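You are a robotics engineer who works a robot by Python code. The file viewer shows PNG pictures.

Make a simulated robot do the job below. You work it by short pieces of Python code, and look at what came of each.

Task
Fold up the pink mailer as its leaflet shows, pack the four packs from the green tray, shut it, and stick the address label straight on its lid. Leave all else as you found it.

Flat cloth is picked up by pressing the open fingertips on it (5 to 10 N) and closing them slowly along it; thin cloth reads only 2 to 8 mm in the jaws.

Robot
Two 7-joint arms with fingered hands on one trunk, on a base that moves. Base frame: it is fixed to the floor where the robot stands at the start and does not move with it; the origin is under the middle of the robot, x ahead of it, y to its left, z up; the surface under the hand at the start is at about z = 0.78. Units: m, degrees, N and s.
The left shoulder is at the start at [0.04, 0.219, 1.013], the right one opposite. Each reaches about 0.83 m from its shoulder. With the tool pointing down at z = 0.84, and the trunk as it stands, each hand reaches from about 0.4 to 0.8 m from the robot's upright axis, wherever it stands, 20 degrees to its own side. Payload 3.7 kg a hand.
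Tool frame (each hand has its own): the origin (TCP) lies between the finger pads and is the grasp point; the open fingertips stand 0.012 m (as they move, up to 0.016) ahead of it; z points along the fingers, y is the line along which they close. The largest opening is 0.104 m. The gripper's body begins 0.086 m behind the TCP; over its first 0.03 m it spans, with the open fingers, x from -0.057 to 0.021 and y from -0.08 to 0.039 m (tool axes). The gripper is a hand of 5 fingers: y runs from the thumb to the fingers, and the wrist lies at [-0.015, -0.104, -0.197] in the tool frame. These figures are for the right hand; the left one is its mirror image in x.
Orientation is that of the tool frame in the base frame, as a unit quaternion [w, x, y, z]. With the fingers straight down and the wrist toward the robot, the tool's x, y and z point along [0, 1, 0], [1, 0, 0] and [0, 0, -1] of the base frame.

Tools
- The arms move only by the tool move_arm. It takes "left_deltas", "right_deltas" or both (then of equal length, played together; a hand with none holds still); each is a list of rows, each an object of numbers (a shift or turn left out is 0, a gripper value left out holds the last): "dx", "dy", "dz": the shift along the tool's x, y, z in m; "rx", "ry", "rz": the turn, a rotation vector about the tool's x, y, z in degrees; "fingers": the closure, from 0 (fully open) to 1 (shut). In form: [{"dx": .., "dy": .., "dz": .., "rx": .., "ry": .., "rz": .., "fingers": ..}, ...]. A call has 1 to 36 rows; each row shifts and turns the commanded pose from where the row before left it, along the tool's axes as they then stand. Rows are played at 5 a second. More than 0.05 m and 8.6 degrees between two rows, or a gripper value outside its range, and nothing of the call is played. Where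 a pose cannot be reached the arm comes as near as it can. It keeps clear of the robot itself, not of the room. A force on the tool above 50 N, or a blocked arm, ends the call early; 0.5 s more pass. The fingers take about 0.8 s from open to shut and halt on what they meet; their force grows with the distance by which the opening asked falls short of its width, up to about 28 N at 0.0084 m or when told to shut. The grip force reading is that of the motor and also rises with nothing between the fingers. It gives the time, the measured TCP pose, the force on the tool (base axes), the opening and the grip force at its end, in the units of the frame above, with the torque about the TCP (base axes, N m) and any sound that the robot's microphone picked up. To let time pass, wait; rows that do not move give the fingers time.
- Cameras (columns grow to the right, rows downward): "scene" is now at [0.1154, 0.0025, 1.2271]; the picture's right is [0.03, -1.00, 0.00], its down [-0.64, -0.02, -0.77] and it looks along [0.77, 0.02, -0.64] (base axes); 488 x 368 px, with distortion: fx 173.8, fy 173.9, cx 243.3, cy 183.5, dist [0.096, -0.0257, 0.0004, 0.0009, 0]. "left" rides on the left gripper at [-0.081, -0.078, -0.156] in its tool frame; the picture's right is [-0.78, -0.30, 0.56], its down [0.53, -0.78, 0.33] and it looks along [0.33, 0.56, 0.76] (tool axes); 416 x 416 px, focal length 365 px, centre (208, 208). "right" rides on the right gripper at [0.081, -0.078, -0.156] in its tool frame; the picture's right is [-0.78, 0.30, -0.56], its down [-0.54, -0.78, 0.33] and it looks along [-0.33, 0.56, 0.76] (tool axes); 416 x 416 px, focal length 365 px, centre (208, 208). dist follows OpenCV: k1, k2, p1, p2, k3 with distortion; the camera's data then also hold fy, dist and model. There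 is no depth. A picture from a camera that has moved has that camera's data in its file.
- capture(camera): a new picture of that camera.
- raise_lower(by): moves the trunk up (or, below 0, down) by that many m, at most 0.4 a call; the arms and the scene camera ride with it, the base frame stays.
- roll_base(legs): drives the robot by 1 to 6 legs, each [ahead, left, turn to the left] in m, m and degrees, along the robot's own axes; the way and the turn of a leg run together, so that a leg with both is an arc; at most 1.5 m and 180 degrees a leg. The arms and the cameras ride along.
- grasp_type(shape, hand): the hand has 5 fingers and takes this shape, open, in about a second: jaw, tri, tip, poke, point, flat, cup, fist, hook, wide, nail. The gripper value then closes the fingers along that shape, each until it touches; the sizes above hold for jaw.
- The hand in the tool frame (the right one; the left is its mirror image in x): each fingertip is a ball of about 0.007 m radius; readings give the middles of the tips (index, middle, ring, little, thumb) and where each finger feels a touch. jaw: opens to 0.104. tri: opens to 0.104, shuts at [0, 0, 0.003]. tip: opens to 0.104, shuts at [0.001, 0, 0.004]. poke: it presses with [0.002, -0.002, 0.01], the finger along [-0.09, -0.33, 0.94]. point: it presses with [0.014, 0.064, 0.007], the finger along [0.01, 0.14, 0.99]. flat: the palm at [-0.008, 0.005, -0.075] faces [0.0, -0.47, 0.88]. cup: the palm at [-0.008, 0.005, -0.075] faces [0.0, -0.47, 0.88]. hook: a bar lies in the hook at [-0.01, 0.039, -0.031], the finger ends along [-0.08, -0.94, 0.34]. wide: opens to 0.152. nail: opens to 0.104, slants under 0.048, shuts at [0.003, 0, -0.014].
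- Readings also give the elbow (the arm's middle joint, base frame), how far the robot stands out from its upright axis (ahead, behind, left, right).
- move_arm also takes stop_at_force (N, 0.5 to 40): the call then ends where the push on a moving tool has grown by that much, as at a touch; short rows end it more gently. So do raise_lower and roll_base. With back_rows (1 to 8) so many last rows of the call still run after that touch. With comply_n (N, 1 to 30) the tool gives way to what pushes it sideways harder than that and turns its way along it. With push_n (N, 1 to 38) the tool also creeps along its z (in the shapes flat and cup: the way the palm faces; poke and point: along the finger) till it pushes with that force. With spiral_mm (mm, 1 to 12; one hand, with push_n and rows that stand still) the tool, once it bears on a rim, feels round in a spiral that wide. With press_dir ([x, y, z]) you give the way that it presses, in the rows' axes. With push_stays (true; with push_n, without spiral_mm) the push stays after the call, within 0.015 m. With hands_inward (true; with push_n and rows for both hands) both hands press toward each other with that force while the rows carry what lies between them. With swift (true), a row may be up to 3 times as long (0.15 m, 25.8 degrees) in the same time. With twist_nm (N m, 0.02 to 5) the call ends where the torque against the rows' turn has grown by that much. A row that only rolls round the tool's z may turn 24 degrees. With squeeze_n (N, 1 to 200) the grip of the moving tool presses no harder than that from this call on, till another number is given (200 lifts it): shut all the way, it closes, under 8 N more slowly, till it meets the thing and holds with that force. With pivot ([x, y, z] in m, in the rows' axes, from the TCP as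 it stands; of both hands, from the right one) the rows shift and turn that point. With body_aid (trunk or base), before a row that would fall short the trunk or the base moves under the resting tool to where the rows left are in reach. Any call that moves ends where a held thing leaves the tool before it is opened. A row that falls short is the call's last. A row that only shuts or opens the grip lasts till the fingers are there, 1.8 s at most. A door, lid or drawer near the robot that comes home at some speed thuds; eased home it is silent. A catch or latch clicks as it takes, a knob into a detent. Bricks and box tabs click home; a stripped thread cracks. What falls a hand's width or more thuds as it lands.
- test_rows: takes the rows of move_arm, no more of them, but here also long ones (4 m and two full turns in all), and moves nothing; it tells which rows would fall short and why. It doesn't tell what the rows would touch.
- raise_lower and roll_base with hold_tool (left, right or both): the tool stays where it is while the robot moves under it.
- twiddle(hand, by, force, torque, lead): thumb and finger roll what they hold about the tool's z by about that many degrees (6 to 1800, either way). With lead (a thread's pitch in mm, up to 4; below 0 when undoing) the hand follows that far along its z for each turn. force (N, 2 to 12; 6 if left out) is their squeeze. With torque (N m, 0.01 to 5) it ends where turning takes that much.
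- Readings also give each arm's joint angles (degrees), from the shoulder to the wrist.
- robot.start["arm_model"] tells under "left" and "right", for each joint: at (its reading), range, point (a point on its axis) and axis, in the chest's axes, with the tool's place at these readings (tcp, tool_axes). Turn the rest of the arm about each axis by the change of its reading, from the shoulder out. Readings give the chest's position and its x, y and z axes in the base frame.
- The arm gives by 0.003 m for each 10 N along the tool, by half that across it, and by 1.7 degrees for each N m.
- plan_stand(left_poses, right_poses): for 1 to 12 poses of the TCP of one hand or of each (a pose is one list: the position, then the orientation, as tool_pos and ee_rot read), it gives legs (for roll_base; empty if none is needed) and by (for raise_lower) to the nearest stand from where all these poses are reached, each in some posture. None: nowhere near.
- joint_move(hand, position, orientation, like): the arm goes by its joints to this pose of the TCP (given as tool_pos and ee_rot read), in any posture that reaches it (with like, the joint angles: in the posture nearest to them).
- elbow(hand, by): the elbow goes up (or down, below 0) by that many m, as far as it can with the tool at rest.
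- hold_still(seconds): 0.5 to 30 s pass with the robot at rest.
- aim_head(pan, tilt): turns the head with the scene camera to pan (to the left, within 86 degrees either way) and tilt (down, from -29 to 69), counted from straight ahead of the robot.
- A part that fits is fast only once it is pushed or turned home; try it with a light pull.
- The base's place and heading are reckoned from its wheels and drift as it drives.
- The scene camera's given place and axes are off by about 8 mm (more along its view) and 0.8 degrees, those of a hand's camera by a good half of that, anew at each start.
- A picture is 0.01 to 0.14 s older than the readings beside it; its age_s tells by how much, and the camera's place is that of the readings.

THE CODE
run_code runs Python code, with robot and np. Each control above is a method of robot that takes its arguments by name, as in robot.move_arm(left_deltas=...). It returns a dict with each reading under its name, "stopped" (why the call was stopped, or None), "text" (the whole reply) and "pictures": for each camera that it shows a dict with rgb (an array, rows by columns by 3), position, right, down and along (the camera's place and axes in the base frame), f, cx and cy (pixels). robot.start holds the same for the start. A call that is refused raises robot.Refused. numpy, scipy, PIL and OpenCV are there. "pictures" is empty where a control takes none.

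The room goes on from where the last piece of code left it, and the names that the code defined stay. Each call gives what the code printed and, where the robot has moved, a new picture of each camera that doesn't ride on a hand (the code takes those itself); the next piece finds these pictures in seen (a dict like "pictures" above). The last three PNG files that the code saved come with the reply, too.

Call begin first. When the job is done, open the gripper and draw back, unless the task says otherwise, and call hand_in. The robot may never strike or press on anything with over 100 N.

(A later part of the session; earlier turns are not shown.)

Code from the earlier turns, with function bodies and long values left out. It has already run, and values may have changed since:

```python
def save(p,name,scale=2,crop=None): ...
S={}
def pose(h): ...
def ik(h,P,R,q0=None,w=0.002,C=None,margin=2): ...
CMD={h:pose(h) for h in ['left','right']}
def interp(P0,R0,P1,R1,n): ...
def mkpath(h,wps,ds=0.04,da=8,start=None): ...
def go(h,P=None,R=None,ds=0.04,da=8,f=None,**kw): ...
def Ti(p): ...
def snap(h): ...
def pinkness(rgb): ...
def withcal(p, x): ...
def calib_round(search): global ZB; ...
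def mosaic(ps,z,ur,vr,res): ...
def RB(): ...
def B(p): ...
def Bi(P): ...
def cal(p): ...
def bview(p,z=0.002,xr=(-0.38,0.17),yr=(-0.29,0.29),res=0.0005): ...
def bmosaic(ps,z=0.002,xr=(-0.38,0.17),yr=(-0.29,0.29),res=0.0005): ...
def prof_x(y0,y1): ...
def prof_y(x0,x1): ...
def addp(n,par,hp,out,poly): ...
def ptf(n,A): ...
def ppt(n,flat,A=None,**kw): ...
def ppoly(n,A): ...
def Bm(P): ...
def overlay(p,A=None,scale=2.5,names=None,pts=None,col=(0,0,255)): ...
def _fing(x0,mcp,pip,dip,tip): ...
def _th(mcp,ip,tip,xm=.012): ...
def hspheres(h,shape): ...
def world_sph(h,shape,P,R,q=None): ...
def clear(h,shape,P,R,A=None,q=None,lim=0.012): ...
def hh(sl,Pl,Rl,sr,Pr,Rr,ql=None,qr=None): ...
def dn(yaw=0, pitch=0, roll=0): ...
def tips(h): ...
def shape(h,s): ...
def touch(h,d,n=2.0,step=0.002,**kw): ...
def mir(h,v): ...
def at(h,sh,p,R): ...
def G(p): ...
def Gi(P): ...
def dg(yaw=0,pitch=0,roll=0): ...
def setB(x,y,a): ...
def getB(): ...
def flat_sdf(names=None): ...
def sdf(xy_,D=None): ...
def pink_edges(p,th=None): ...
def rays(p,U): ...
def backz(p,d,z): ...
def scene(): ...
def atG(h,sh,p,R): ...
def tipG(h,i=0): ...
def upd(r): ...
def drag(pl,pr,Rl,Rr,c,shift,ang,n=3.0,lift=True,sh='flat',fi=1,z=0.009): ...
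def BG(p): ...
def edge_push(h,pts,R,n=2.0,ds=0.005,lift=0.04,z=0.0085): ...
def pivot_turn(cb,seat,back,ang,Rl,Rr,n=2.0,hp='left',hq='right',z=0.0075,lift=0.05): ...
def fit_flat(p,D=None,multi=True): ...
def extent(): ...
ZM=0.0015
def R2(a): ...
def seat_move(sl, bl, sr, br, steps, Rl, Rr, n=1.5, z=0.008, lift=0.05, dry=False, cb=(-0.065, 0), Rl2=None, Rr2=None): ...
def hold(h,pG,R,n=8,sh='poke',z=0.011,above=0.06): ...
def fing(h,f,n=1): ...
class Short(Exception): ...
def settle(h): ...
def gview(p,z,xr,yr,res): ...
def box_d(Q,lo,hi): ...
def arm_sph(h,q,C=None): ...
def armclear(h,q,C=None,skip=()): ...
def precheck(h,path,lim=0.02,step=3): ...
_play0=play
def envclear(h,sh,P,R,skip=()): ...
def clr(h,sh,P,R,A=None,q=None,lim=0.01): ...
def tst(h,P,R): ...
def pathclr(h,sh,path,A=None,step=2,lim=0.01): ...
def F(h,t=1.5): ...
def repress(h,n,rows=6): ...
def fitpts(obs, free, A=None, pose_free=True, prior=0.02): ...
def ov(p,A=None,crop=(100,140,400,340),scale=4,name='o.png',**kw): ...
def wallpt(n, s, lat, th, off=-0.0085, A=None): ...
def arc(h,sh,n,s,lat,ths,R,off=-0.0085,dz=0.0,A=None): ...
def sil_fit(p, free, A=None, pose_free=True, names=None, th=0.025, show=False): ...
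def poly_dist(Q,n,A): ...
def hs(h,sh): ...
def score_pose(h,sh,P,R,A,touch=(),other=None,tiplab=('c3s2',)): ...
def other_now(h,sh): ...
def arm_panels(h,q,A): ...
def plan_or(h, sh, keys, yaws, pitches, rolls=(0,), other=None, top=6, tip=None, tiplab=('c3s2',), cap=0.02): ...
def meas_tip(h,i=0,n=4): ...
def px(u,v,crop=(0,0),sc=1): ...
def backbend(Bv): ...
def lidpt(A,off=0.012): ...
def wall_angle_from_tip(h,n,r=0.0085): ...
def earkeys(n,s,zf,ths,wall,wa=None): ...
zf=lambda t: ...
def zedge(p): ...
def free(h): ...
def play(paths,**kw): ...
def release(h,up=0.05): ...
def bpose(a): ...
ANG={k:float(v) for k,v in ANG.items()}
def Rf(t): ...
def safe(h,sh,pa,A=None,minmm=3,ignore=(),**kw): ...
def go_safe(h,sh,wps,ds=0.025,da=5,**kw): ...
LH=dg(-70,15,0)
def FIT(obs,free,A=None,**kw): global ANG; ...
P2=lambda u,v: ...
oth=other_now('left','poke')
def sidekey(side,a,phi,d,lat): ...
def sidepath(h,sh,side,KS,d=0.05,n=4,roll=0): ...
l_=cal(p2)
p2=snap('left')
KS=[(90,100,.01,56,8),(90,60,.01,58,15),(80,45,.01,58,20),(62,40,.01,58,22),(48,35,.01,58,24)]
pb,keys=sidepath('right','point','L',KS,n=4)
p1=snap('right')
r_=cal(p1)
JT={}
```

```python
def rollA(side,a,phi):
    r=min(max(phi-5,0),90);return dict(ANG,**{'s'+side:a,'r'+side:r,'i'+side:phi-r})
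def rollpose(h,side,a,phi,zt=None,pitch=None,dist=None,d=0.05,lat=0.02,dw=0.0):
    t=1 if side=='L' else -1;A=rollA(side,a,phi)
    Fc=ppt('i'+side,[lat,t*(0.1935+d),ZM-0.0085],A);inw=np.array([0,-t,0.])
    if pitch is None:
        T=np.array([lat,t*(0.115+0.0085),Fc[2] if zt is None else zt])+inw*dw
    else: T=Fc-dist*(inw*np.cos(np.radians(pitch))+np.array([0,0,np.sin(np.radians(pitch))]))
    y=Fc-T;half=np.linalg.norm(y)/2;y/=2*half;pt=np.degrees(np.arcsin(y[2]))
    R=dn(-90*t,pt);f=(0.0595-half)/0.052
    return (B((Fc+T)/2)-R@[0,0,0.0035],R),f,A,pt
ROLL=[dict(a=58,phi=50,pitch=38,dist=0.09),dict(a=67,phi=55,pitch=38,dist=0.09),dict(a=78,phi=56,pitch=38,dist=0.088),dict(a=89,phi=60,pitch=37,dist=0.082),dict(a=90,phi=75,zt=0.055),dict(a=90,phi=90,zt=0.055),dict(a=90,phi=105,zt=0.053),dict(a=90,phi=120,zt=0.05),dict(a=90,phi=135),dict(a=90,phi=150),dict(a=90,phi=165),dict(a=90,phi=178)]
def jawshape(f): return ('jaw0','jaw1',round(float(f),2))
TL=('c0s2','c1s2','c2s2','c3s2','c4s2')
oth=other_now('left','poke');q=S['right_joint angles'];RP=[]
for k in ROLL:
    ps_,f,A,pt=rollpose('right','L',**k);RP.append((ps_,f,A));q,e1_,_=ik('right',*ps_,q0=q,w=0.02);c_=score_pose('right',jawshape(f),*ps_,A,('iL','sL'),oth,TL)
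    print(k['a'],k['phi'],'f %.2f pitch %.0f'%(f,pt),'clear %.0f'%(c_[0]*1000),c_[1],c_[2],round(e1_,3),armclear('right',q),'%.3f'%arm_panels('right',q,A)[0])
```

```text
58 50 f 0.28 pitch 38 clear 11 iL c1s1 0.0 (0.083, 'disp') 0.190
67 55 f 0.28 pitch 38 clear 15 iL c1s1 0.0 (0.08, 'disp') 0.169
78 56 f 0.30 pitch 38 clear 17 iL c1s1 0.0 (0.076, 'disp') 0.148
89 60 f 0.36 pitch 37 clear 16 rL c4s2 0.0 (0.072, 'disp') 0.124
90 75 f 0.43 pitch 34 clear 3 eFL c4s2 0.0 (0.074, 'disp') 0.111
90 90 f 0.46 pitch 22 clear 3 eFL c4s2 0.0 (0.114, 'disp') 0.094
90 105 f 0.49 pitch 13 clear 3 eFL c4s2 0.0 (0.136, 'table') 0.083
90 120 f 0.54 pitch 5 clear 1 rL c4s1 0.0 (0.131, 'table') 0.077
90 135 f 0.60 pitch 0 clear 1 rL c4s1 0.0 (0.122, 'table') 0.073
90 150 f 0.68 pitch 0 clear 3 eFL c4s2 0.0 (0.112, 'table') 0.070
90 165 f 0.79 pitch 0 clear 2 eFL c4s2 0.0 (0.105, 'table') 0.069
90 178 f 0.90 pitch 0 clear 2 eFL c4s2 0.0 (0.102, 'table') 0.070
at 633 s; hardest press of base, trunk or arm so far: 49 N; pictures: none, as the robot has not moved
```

```python
def rollrun(h,RP,i0,i1,n=4,**kw):
    pa=[];fs=[]
    for (p0,f0,_),(p1_,f1,_) in zip(RP[i0:i1],RP[i0+1:i1+1]):
        pa+=interp(*p0,*p1_,n);fs+=list(f0+(f1-f0)*np.arange(1,n+1)/n)
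    return play({h:pa},fingers={h:fs},quiet=True,**kw)
fing('right',RP[0][1],2)
safe('right',jawshape(RP[0][1]),mkpath('right',[RP[0][0]],ds=0.015,da=4))
rollrun('right',RP,0,5,squeeze_n=14);print(F('right'),S['right_finger_gap'],S['right_grip_force'],S.get('right_touch'))
rollrun('right',RP,5,8);print(F('right'),S['right_finger_gap'],S['right_grip_force'],S.get('right_touch'),S['left_ft_force'])
print(Bi(tips('right')).round(4))
p1=snap('right');ov(p1,RP[8][2],crop=None,scale=2,name='o1.png');p2=snap('left');ov(p2,RP[8][2],crop=None,scale=2,name='o2.png')
```

```text
[-2.25 -3.06  2.8 ] 0.0564 3.7 [None, [-0.0125, 0.0342, 0.0124], None, None, [0.0005, -0.0338, 0.0052]]
[-0.7  -2.65  4.2 ] 0.0423 2.7 [[0.0056, 0.0221, 0.0079], None, [-0.0294, 0.0218, 0.0073], None, [0.0002, -0.025, 0.0034]] [1.8, 0.1, 13.3]
[[ 0.0241  0.0702  0.0413]
 [ 0.0079  0.067   0.0418]
 [-0.0091  0.071   0.045 ]
 [-0.0245  0.0706  0.057 ]
 [ 0.0194  0.1275  0.0428]]
at 648 s; hardest press of base, trunk or arm so far: 49 N; pictures: scene, o1.png, o2.png
```

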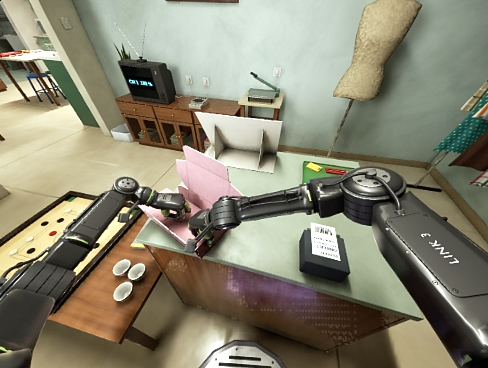

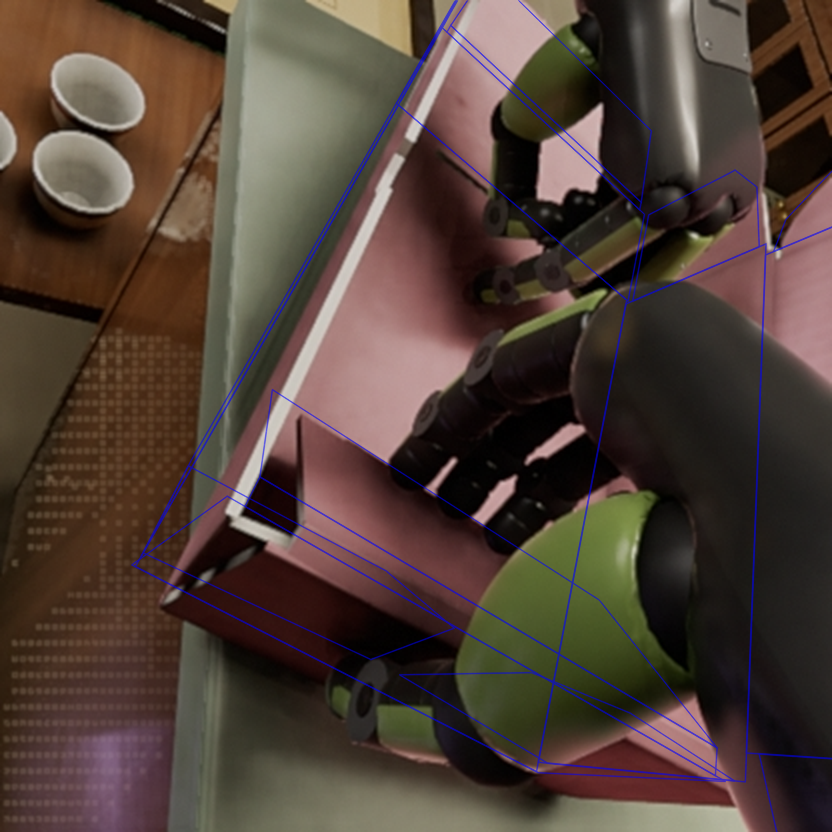

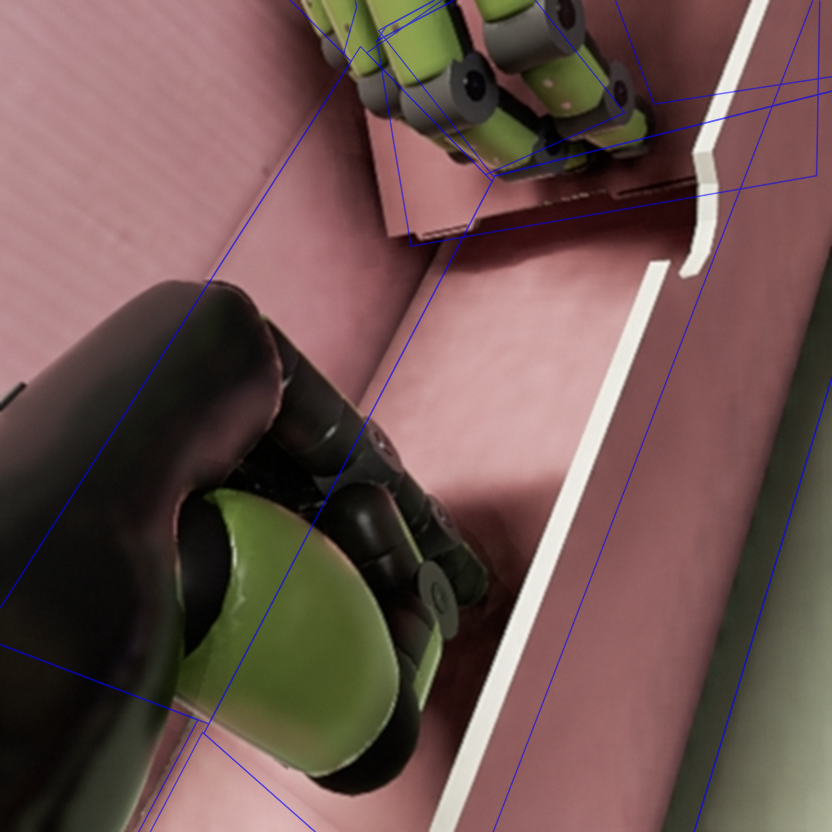

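```python
r_=cal(p1);l_=cal(p2)
FIT([(r_,'floor',(.075,.115),P2(162,603)),(r_,'F',(.1455,.112),P2(232,513)),(r_,'iL',(.068,.263),P2(301,416)),(r_,'F',(.1455,.011),P2(385,188)),(r_,'F',(.1455,-.011),P2(412,139)),(r_,'B',(-.1455,-.112),P2(774,252)),
(l_,'F',(.1455,.011),P2(703,151)),(l_,'F',(.1455,-.011),P2(660,262)),(l_,'iL',(-.068,.263),P2(389,236))],['F','B','sL','iL'],dict(ANG,sL=90,rL=90,iL=45,eFL=90,eBL=90))
ROLL2=[dict(a=90,phi=143,d=0.052),dict(a=90,phi=155),dict(a=90,phi=167,d=0.048),dict(a=90,phi=178,d=0.048)]
RP2=[(CMD['right'],RP[8][1],None)]+[rollpose('right','L',**k,lat=0.018)[:3] for k in ROLL2]
for i in range(4):
    rollrun('right',RP2,i,i+1);print(S['right_finger_gap'],S['right_grip_force'],S['right_ft_force'],[l for l in S['text'].split('\n') if 'sound' in l or 'click' in l or 'heard' in l])
p1=snap('right');save(p1,'o1.png',2);p2=snap('left');save(p2,'o2.png',2);print(S['text'])
```

```text
pose [-0.2141, 0.1549, 158.2856] {'F': np.float64(81.9), 'B': np.float64(81.0), 'sL': np.float64(86.0), 'iL': np.float64(43.9)} res [1.  0.2 0.6 0.1 2.4 0.3 0.5 0.3 1.3]
0.0387 3.0 [-6.0, 0.4, 4.5] []
0.0311 11.5 [-4.4, -0.5, 8.0] []
0.0308 14.1 [-1.5, 1.7, 7.9] []
0.0272 14.1 [2.8, 6.4, 10.7] []
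t: 653.9
left_tool_pos: [0.5558, 0.3877, 0.793]
left_ee_rot: [0.131, 0.991, 0.017, 0.003]
left_ft_force: [2.9, 0.2, 13.3]
left_mean force: [1.95, 0.47, 13.7]
left_still pressing with: 13
left_wrist_torque: [0.04, 0.09, 0.01]
left_finger_gap: 0.0
left_grip_force: 0.0
left_shape: poke
left_fingertips: [[-0.0041, -0.0078, -0.0011], [0.0085, -0.0034, -0.0472], [0.0247, -0.0066, -0.055], [0.0365, -0.0092, -0.0619], [-0.0064, -0.0033, -0.0417]]
left_touch: [[-0.0069, -0.0071, 0.0069], -, -, -, -]
left_joint angles: [39.6, 38.8, -29.2, 61.5, 98.6, -81.2, -83.8]
left_elbow: [0.2737, 0.5668, 0.9737]
right_tool_pos: [0.4455, 0.2782, 0.8131]
right_ee_rot: [0.001, 0.341, 0.94, 0.005]
right_ft_force: [3.2, 6.0, 10.2]
right_mean force: [3.01, 5.83, 10.5]
right_wrist_torque: [0.02, -0.07, 0.07]
right_finger_gap: 0.0272
right_grip_force: 13.9
right_shape: jaw
right_fingertips: [[0.0055, 0.02, 0.0041], [-0.0106, 0.0207, 0.0028], [-0.0284, 0.0194, -0.0003], [-0.0424, 0.0189, -0.0119], [0.0001, -0.0174, 0.0019]]
right_touch: [[0.0056, 0.0168, 0.0054], [-0.0121, 0.0175, 0.0059], [-0.0272, 0.0154, 0.002], -, [0.0002, -0.0117, 0.0021]]
right_joint angles: [84.0, 5.2, -110.4, 92.7, 52.0, -40.8, 51.6]
right_elbow: [0.3386, -0.0864, 1.1159]
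trunk travel left (down, up): [-0.391, 0.081]
robot x, y, heading: [0.0062, 0.1872, -6.7]
stands out: [0.579, 0.349, 0.487, 0.289]
chest position: [0.012, 0.1887, 1.154]
chest axes: [[0.9929, -0.1186, -0.0008], [0.1186, 0.9929, -0.0018], [0.001, 0.0017, 1.0]]
head pan, tilt: [2.9, 42.1]
hardest press of base, trunk or arm so far: 49 N
stops so far: 1
at 654 s; hardest press of base, trunk or arm so far: 49 N; pictures: scene, o1.png, o2.png
```

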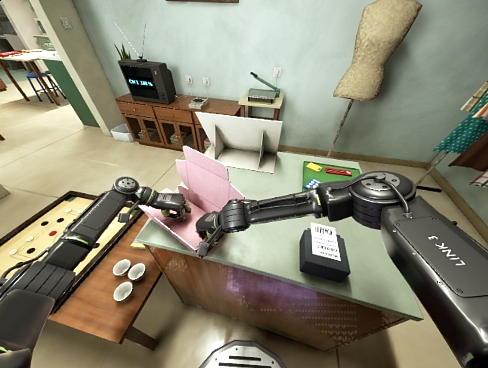

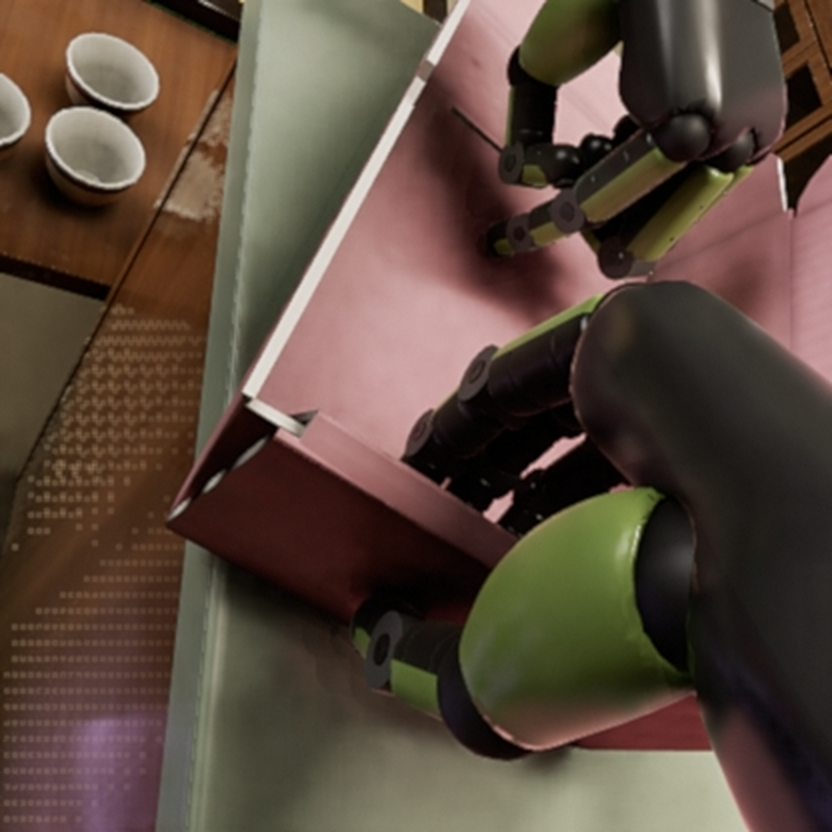

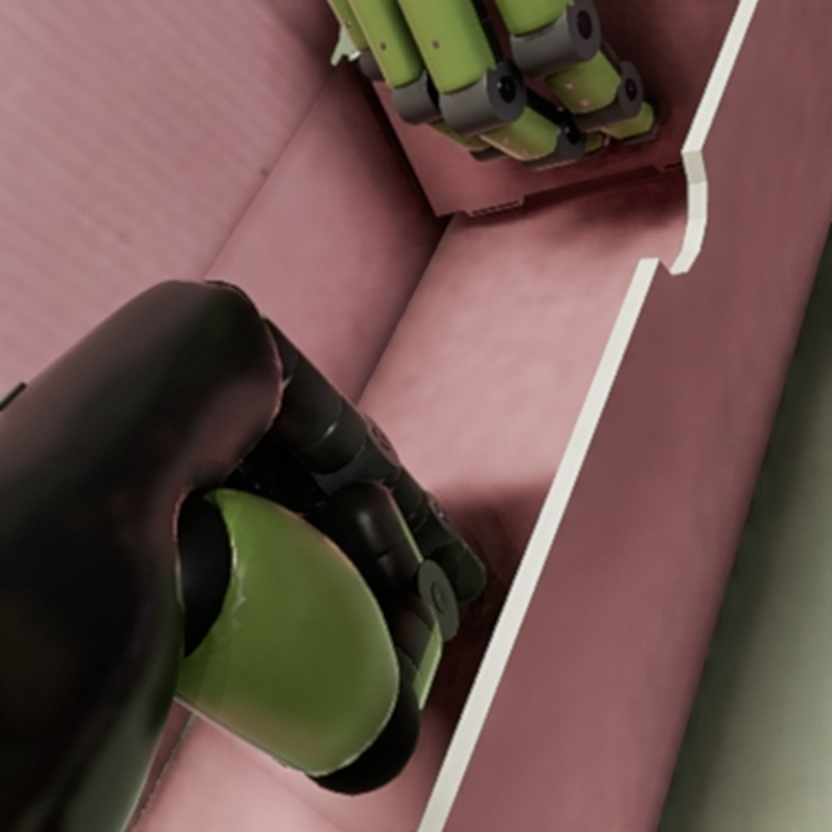

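```python
save(p1,'o1.png',8,crop=(70,180,220,290))
r_=cal(p1);l_=cal(p2)
FIT([(r_,'floor',(.075,.115),P2(167,522)),(r_,'F',(.1455,.112),P2(249,396)),(r_,'F',(.1455,.011),P2(419,90)),(r_,'B',(-.1455,-.112),P2(787,209)),(r_,'sL',(.075,.1865),P2(277,431)),(r_,'rL',(.071,.1935),P2(316,413)),
(l_,'F',(.1455,.011),P2(693,151)),(l_,'F',(.1455,-.011),P2(649,260)),(l_,'iL',(-.068,.263),P2(438,216))],['F','B','sL','rL','iL'],dict(ANG,sL=90,rL=90,iL=67,eFL=90,eBL=90))
ov(p1,crop=(70,180,220,290),scale=8,name='o2.png')
```

```text
pose [-0.2132, 0.1542, 158.7185] {'F': np.float64(82.5), 'B': np.float64(81.4), 'sL': np.float64(88.1), 'rL': np.float64(59.3), 'iL': np.float64(99.9)} res [3.1 4.3 8.2 0.8 0.7 0.5 1.5 1.3 0. ]
at 654 s; hardest press of base, trunk or arm so far: 49 N; pictures: o1.png, o2.png
```

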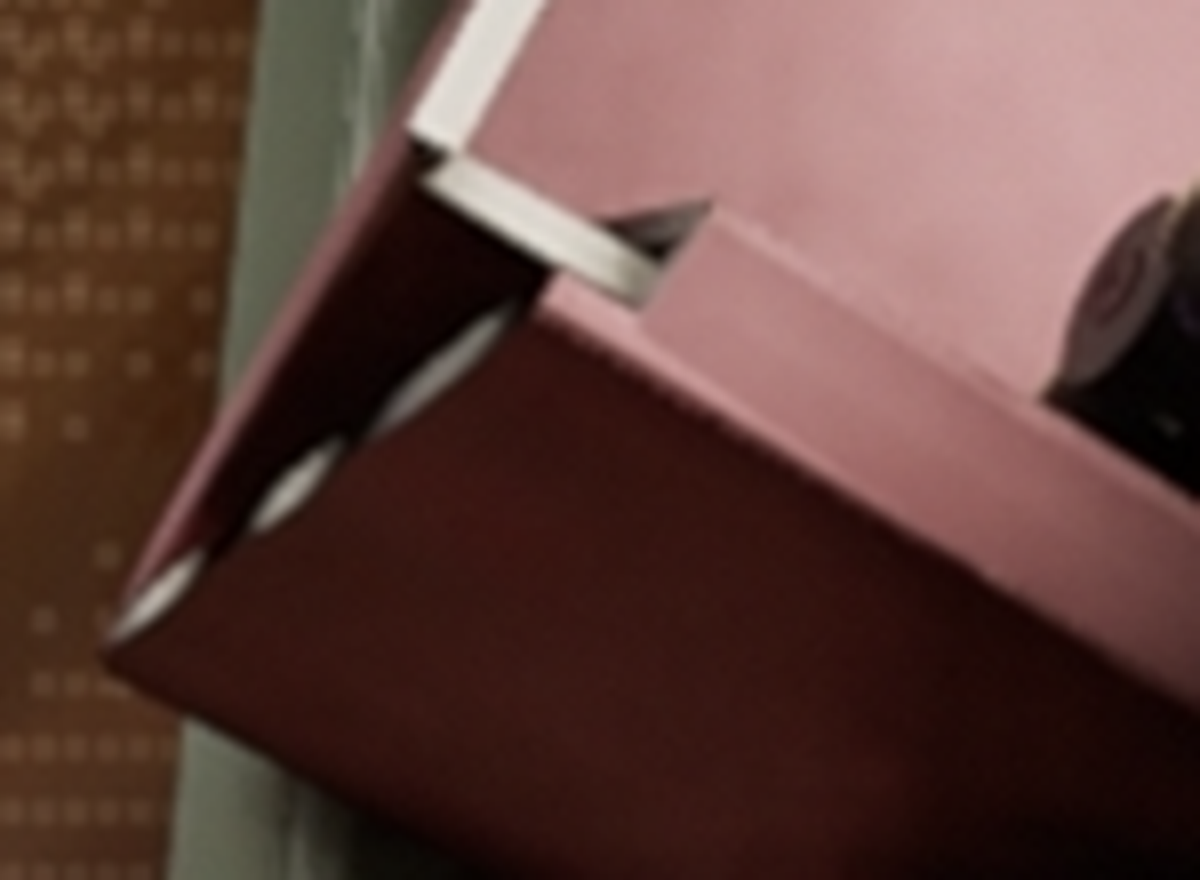

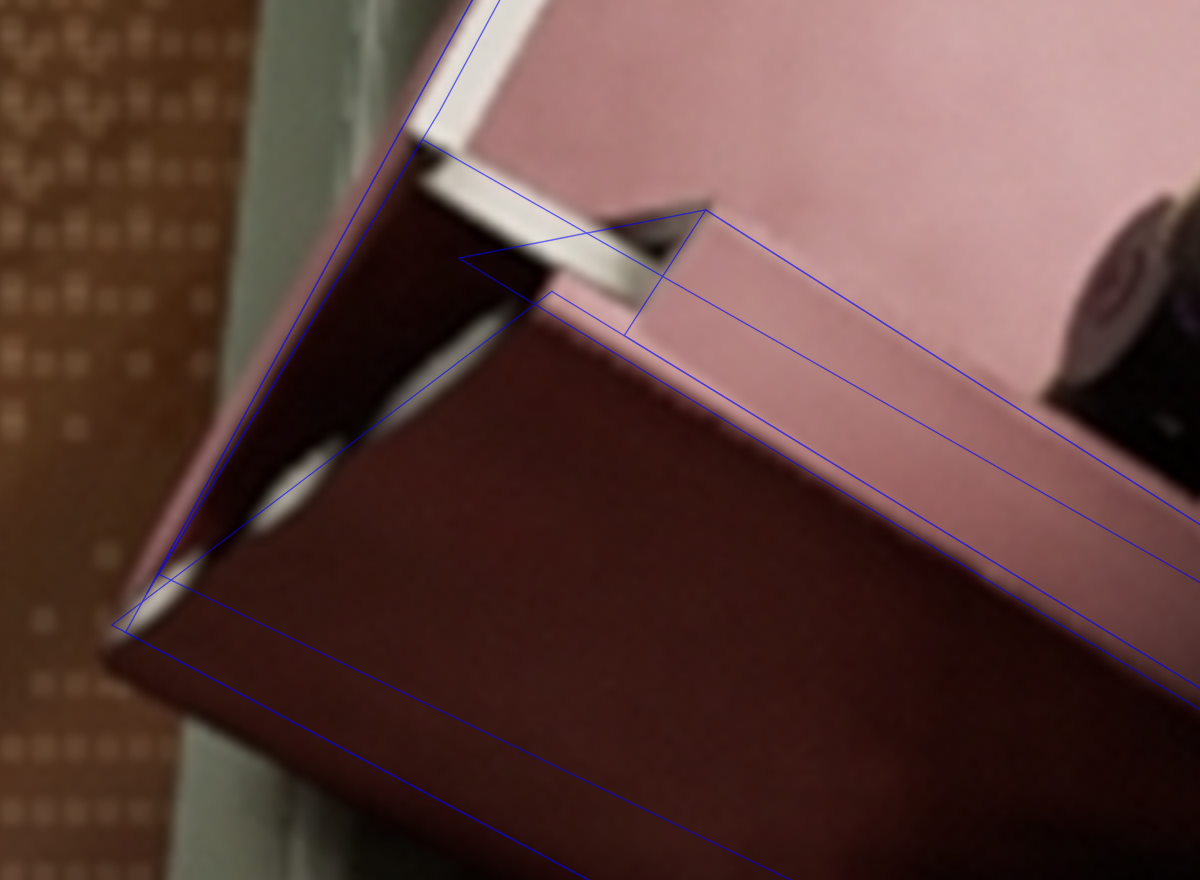

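```python
def snd(): return [l for l in S['text'].split('\n') if any(w in l for w in('sound','click','heard','thud','crack','microphone'))]
def st(h): print(Bi(pose(h)[0]).round(4),'gap',S[h+'_finger_gap'],'grip',S[h+'_grip_force'],'F',(np.array(S[h+'_ft_force'])@RB()).round(1),snd())
def rel(h,d,n=1,rows=0,f=None,**kw):
    P,R=CMD[h];d=RB()@np.array(d,float);pa=[(P+d*(i+1)/n,R) for i in range(n)]+[(P+d,R)]*rows
    return _play0({h:pa},fingers=None if f is None else {h:f},quiet=True,tol=0.02,**kw)
st('right')
for k in range(4):
    rel('right',[0,-0.0005,0.0015],rows=2);st('right')
p2=snap('left');save(p2,'o2.png',5,crop=(160,0,400,180))
```

```text
[0.0203 0.1066 0.0331] gap 0.0272 grip 13.9 F [ 1.4 -6.7 10.2] []
[0.0201 0.1069 0.0332] gap 0.0277 grip 13.9 F [ 2.4 -5.1  7.1] []
[0.0199 0.1067 0.0333] gap 0.027 grip 14.0 F [ 1.1 -6.6  6.1] []
[0.0199 0.1066 0.0335] gap 0.0267 grip 13.6 F [ 1.2 -4.1  4.2] []
[0.0202 0.1067 0.0341] gap 0.0242 grip 14.5 F [ 1.6 -4.3  2.6] []
at 658 s; hardest press of base, trunk or arm so far: 49 N; pictures: scene, o2.png
```

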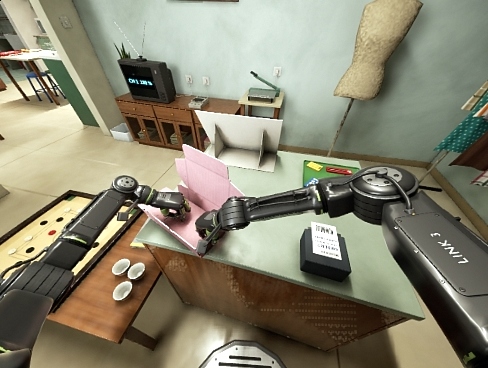

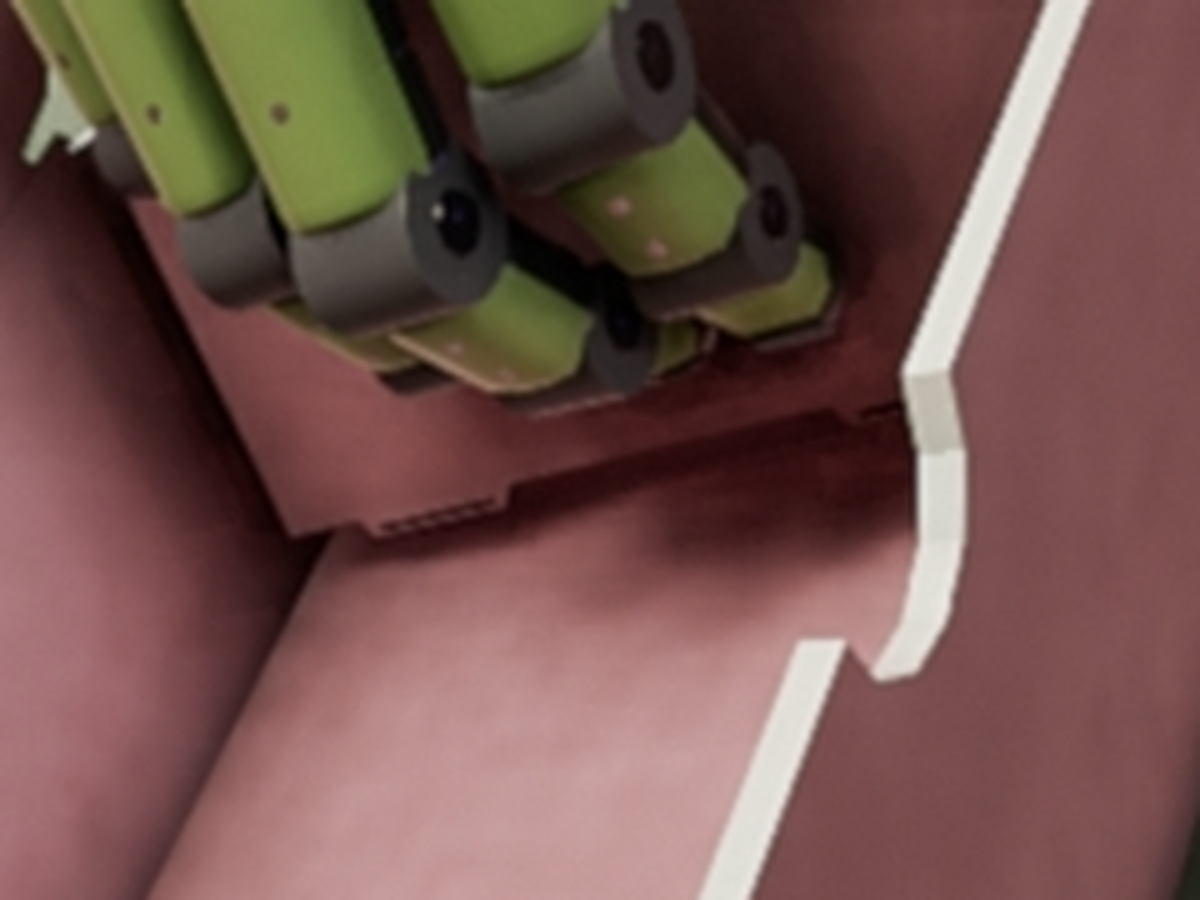

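```python
for k in range(5):
    Fb=np.array(S.get('right_mean force') or S['right_ft_force'])@RB();d=np.clip(Fb*0.0005,-0.002,0.002)
    rel('right',d,rows=3);st('right')
p2=snap('left');save(p2,'o2.png',4,crop=(160,0,400,180));p1=snap('right');save(p1,'o1.png',6,crop=(70,170,220,290))
```

```text
[0.0192 0.1062 0.0338] gap 0.0212 grip 13.6 F [-0.1 -2.9  1.9] []
[0.0191 0.1055 0.034 ] gap 0.0217 grip 13.7 F [-0.2 -0.5  0.8] []
[0.0191 0.1055 0.0341] gap 0.0218 grip 13.9 F [-1.6  0.5  0.5] []
[0.0191 0.1055 0.0342] gap 0.0216 grip 14.4 F [ 0.1 -0.2  0.5] []
[0.0193 0.1057 0.0343] gap 0.0215 grip 13.7 F [-1.4 -0.9 -0.3] []
at 664 s; hardest press of base, trunk or arm so far: 49 N; pictures: scene, o2.png, o1.png
```

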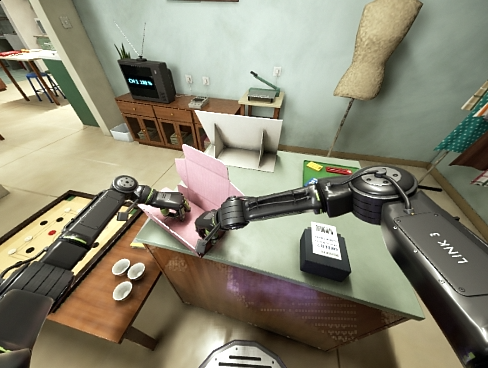

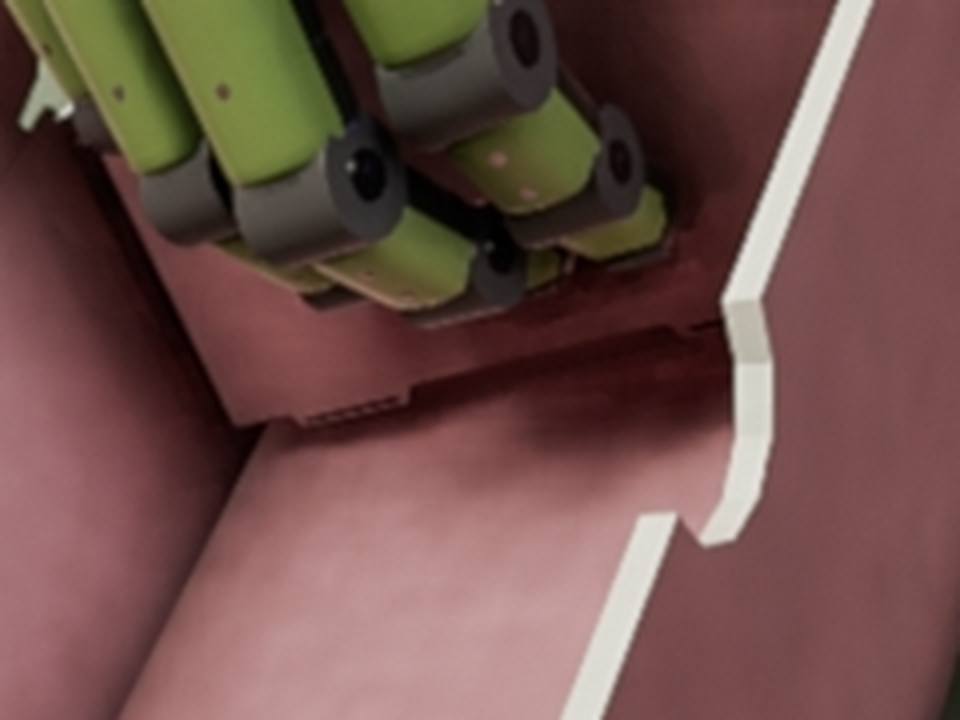

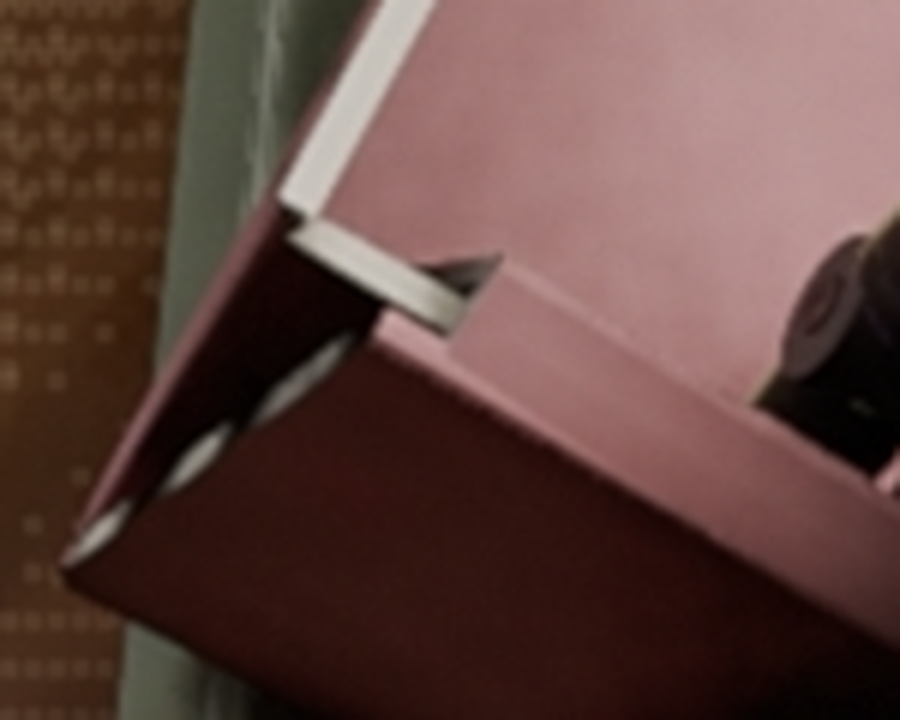

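```python
print(S['right_fingertips'],S.get('right_touch'))
ANG.update(sL=89,rL=70,iL=88)
release('left',0.04)
go_safe('left','poke',[at('left','poke',[0.01,-0.06,0.115],LH),at('left','poke',[0.13,-0.04,0.12],dg(-65,20))]);shape('left','point')
Rr_oth=world_sph('right',jawshape(0.8),*pose('right'),S['right_joint angles'])[:2]
ks=[(wallpt('F',0.055,0.04,t),dict(ANG,F=t),('F',)) for t in (75,85,93)]
plan_or('left','point',ks,range(-90,-19,10),range(10,51,10),(-20,0,20),Rr_oth,top=5)
pl=snap('left');ov(pl,crop=None,scale=2,name='o1.png')
```

```text
[[0.0066, 0.0165, 0.0039], [-0.0108, 0.0178, 0.0024], [-0.0272, 0.0168, -0.0008], [-0.042, 0.0149, -0.0117], [-0.0002, -0.019, 0.0031]] [[0.0059, 0.0126, 0.0047], [-0.0113, 0.0124, 0.0047], [-0.0261, 0.0113, 0.0016], None, [0.0001, -0.0142, 0.0022]]
(-50, 50, 20) clear 9 F c3s1 0 arm (0.071, 'table') 0.166 F [-7.0, 34.0, 11.0, 86.0, 124.0, -72.0, -114.0]
(-60, 50, 20) clear 9 F c3s1 0 arm (0.061, 'table') 0.138 eFR [3.0, 38.0, 3.0, 75.0, 126.0, -82.0, -117.0]
(-40, 50, 20) clear 9 F c3s1 0 arm (0.081, 'table') 0.189 F [-16.0, 29.0, 17.0, 95.0, 120.0, -62.0, -112.0]
(-30, 50, 20) clear 8 F c3s1 0 arm (0.092, 'table') 0.204 F [-22.0, 22.0, 20.0, 103.0, 115.0, -53.0, -110.0]
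(-20, 50, -20) clear 7 F c3s1 0 arm (0.083, 'table') 0.213 F [-29.0, 21.0, 16.0, 107.0, 120.0, -40.0, -78.0]
at 669 s; hardest press of base, trunk or arm so far: 49 N; pictures: scene, o1.png
```

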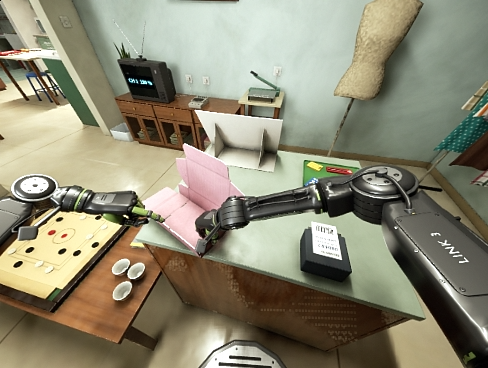

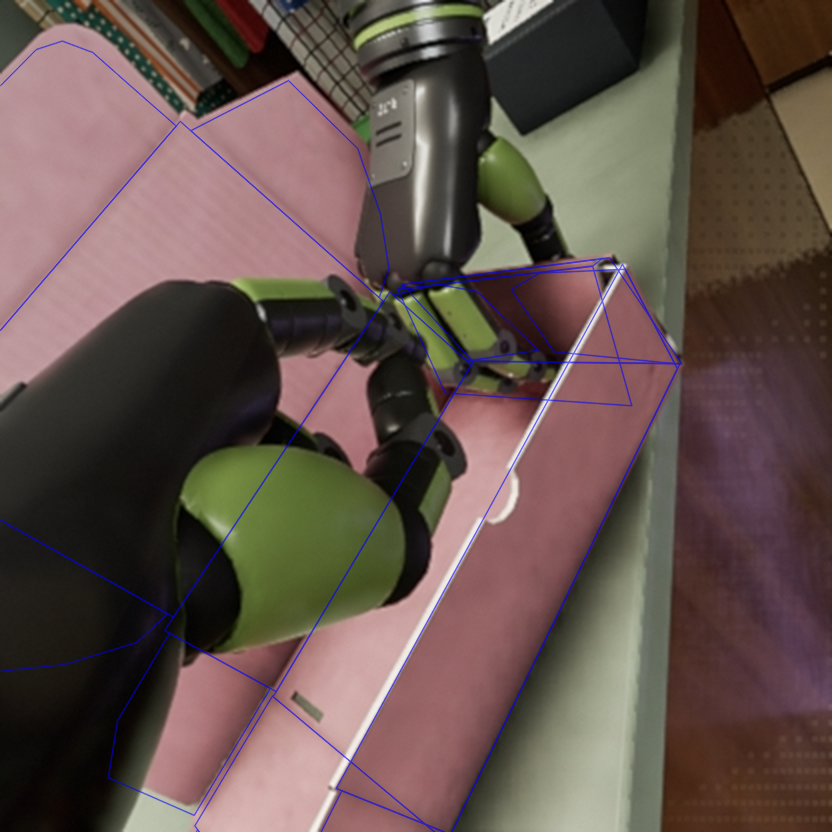

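```python
Rl=dg(-58,25,0)
go_safe('left','point',[at('left','point',[0.125,0.02,0.09],Rl),at('left','point',wallpt('F',0.055,0.04,68),Rl)])
for t in (80,85,89,92):
    go('left',*at('left','point',wallpt('F',0.055,0.04,t),Rl),ds=0.004,quiet=True);f_=F('left',1)@R2(getB()[2]).repeat(1,0).tolist() if False else F('left',1)
    print(t,wall_angle_from_tip('left','F'),f_,S['right_finger_gap'],S.get('left_touch') is not None,snd())
p1=snap('right');save(p1,'o1.png',6,crop=(70,170,220,290));pl=snap('left');save(pl,'o2.png',2)
```

```text
80 80.9 [ 0.41 -0.6  -0.5 ] 0.0215 False []
85 85.4 [-1.48  0.67  0.  ] 0.0211 True []
89 89.3 [-2.9   2.09 -0.4 ] 0.021 True []
92 92.0 [-0.13  0.38 -0.5 ] 0.0205 True []
at 685 s; hardest press of base, trunk or arm so far: 49 N; pictures: scene, o1.png, o2.png
```

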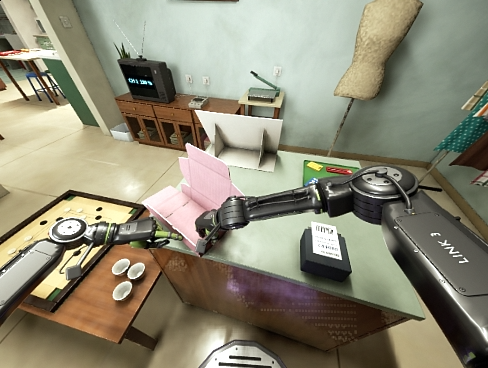

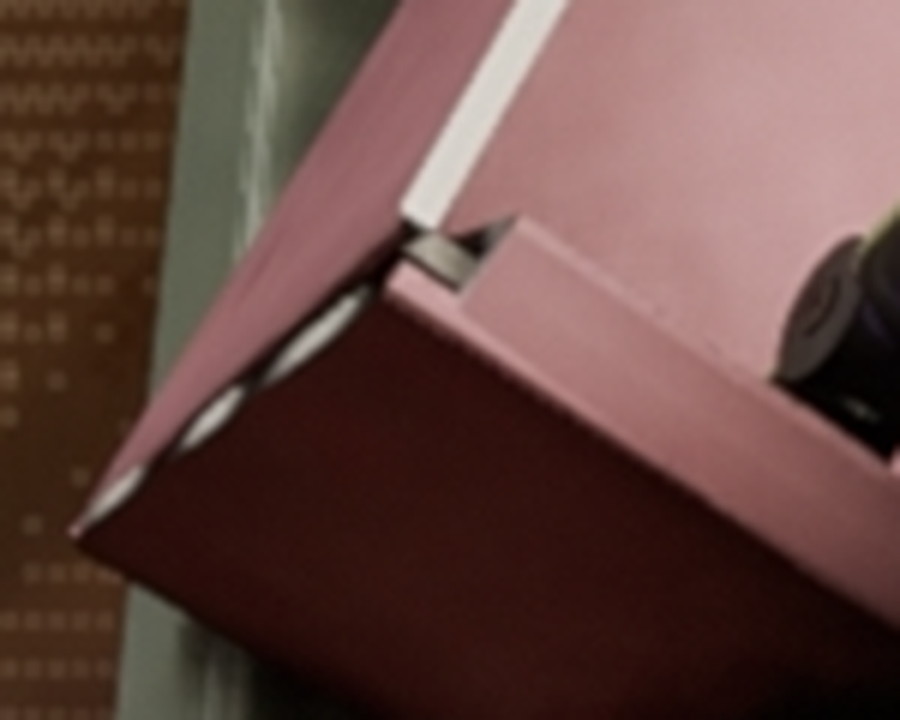

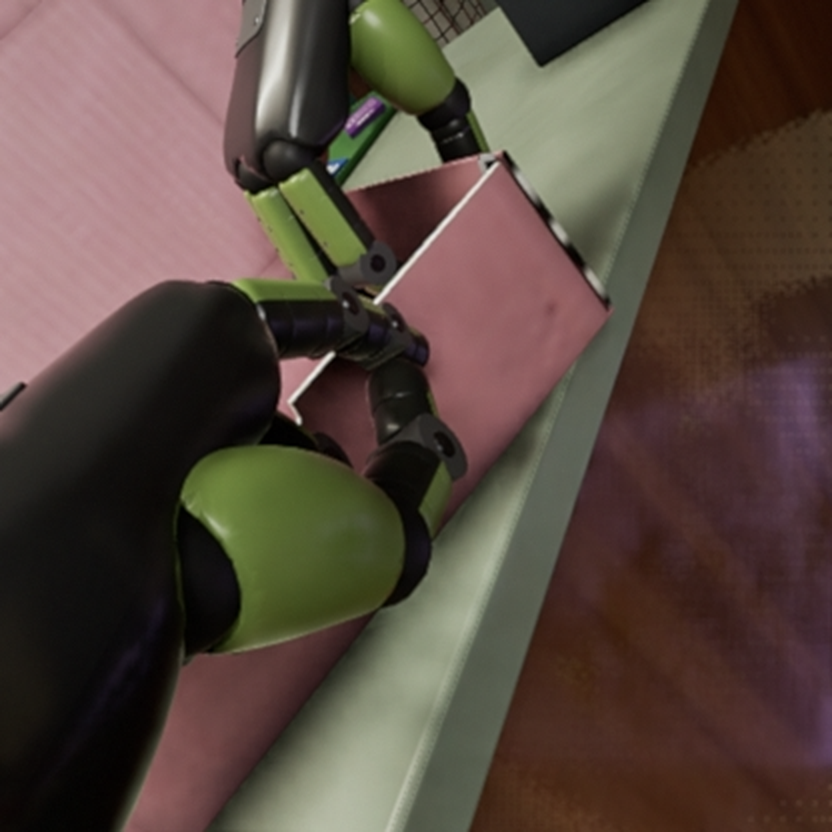

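```python
for n in (18,23):
    rel('right',[0,0,0],rows=4,f=1.0,squeeze_n=n);st('right');print(S['right_fingertips'][0],S['right_fingertips'][4])
    if snd(): break
p1=snap('right');save(p1,'o1.png',2)
```

```text
[0.0203 0.105  0.035 ] gap 0.0194 grip 18.0 F [-0.5 -0.4 -0.4] []
[0.0058, 0.0162, 0.0028] [0.0006, -0.0167, 0.004]
[0.0202 0.1051 0.0354] gap 0.016 grip 23.5 F [-1.6 -0.7  0. ] []
[0.0069, 0.0147, 0.0033] [0.0014, -0.0163, 0.0039]
at 689 s; hardest press of base, trunk or arm so far: 49 N; pictures: scene, o1.png
```

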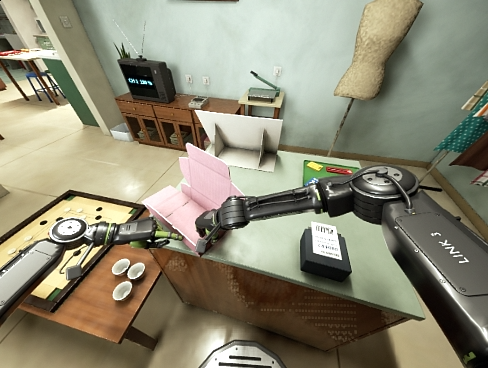

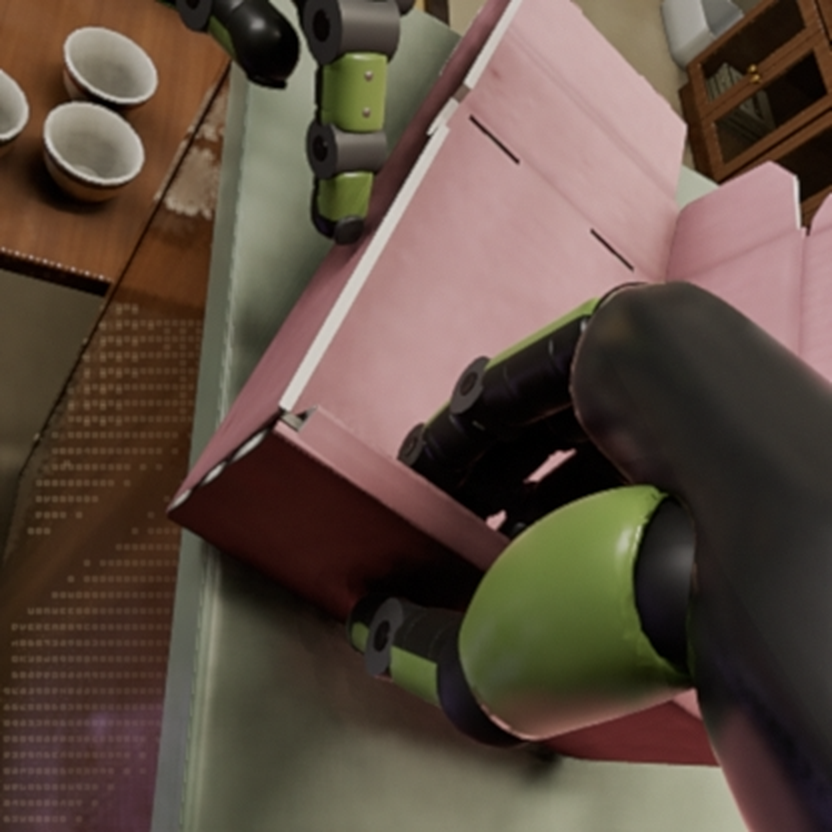

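```python
ANG['F']=89
go_safe('left','point',[at('left','point',[0.115,0.03,0.06],Rl),at('left','point',[0.12,-0.03,0.13],dg(-65,20))],ignore=('F',));shape('left','poke')
go_safe('left','poke',[at('left','poke',[0.015,-0.04,0.125],dg(-72,22)),at('left','poke',[0.012,-0.035,0.04],dg(-75,25))])
p2=snap('left');save(p2,'o2.png',4,crop=(130,0,416,230));st('right')
```

```text
[0.0205 0.1053 0.0352] gap 0.0153 grip 22.8 F [ 0.  -0.5  0.1] []
at 697 s; hardest press of base, trunk or arm so far: 49 N; pictures: scene, o2.png
```

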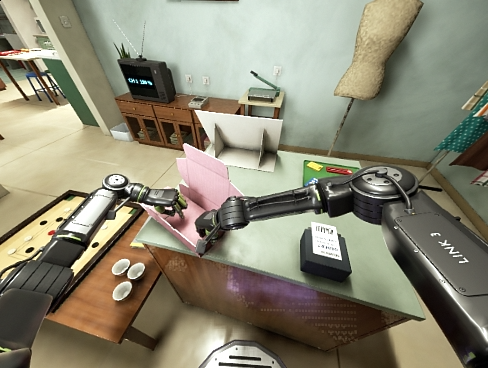

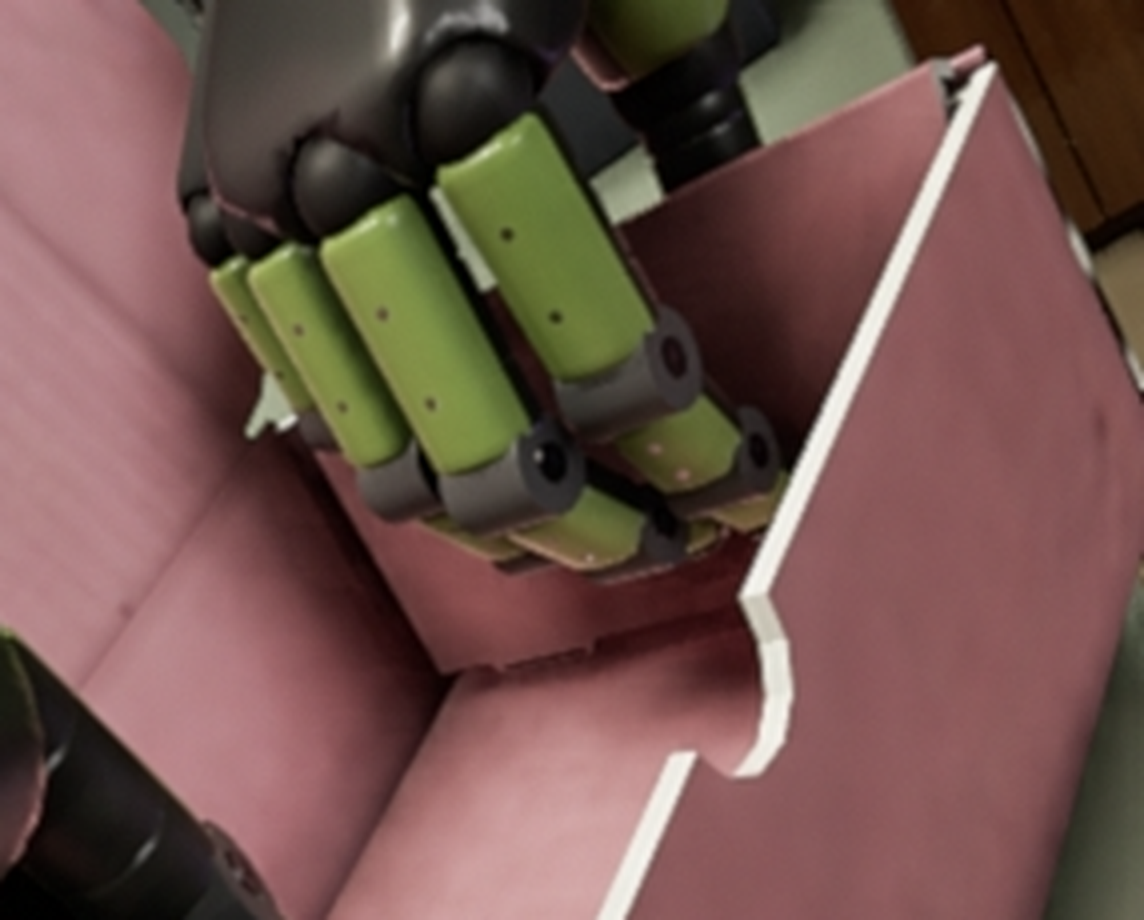

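```python
rel('right',[0,0,0],rows=3,f=0.74,squeeze_n=5);st('right')
for k in range(3):
    rel('right',[0,0,-0.0045],n=2,rows=1);st('right')
print(Bi(tips('right')).round(4))
p2=snap('left');save(p2,'o1.png',3,crop=(130,0,416,230))
```

```text
[0.0202 0.1054 0.0353] gap 0.0275 grip 0.0 F [-0.7 -0.9 -0.1] []
[0.0195 0.105  0.0301] gap 0.0279 grip 4.5 F [0.9 0.1 0.3] []
[0.0199 0.106  0.0258] gap 0.0249 grip 0.3 F [ 0.1 -0.2  1.3] []
[0.019  0.1061 0.0236] gap 0.0243 grip 0.6 F [ 0.3 -0.7  1.8] []
[[ 0.0252  0.086   0.0192]
 [ 0.0082  0.0868  0.0202]
 [-0.0083  0.0885  0.0223]
 [-0.0249  0.0908  0.036 ]
 [ 0.0199  0.1247  0.021 ]]
at 702 s; hardest press of base, trunk or arm so far: 49 N; pictures: scene, o1.png
```

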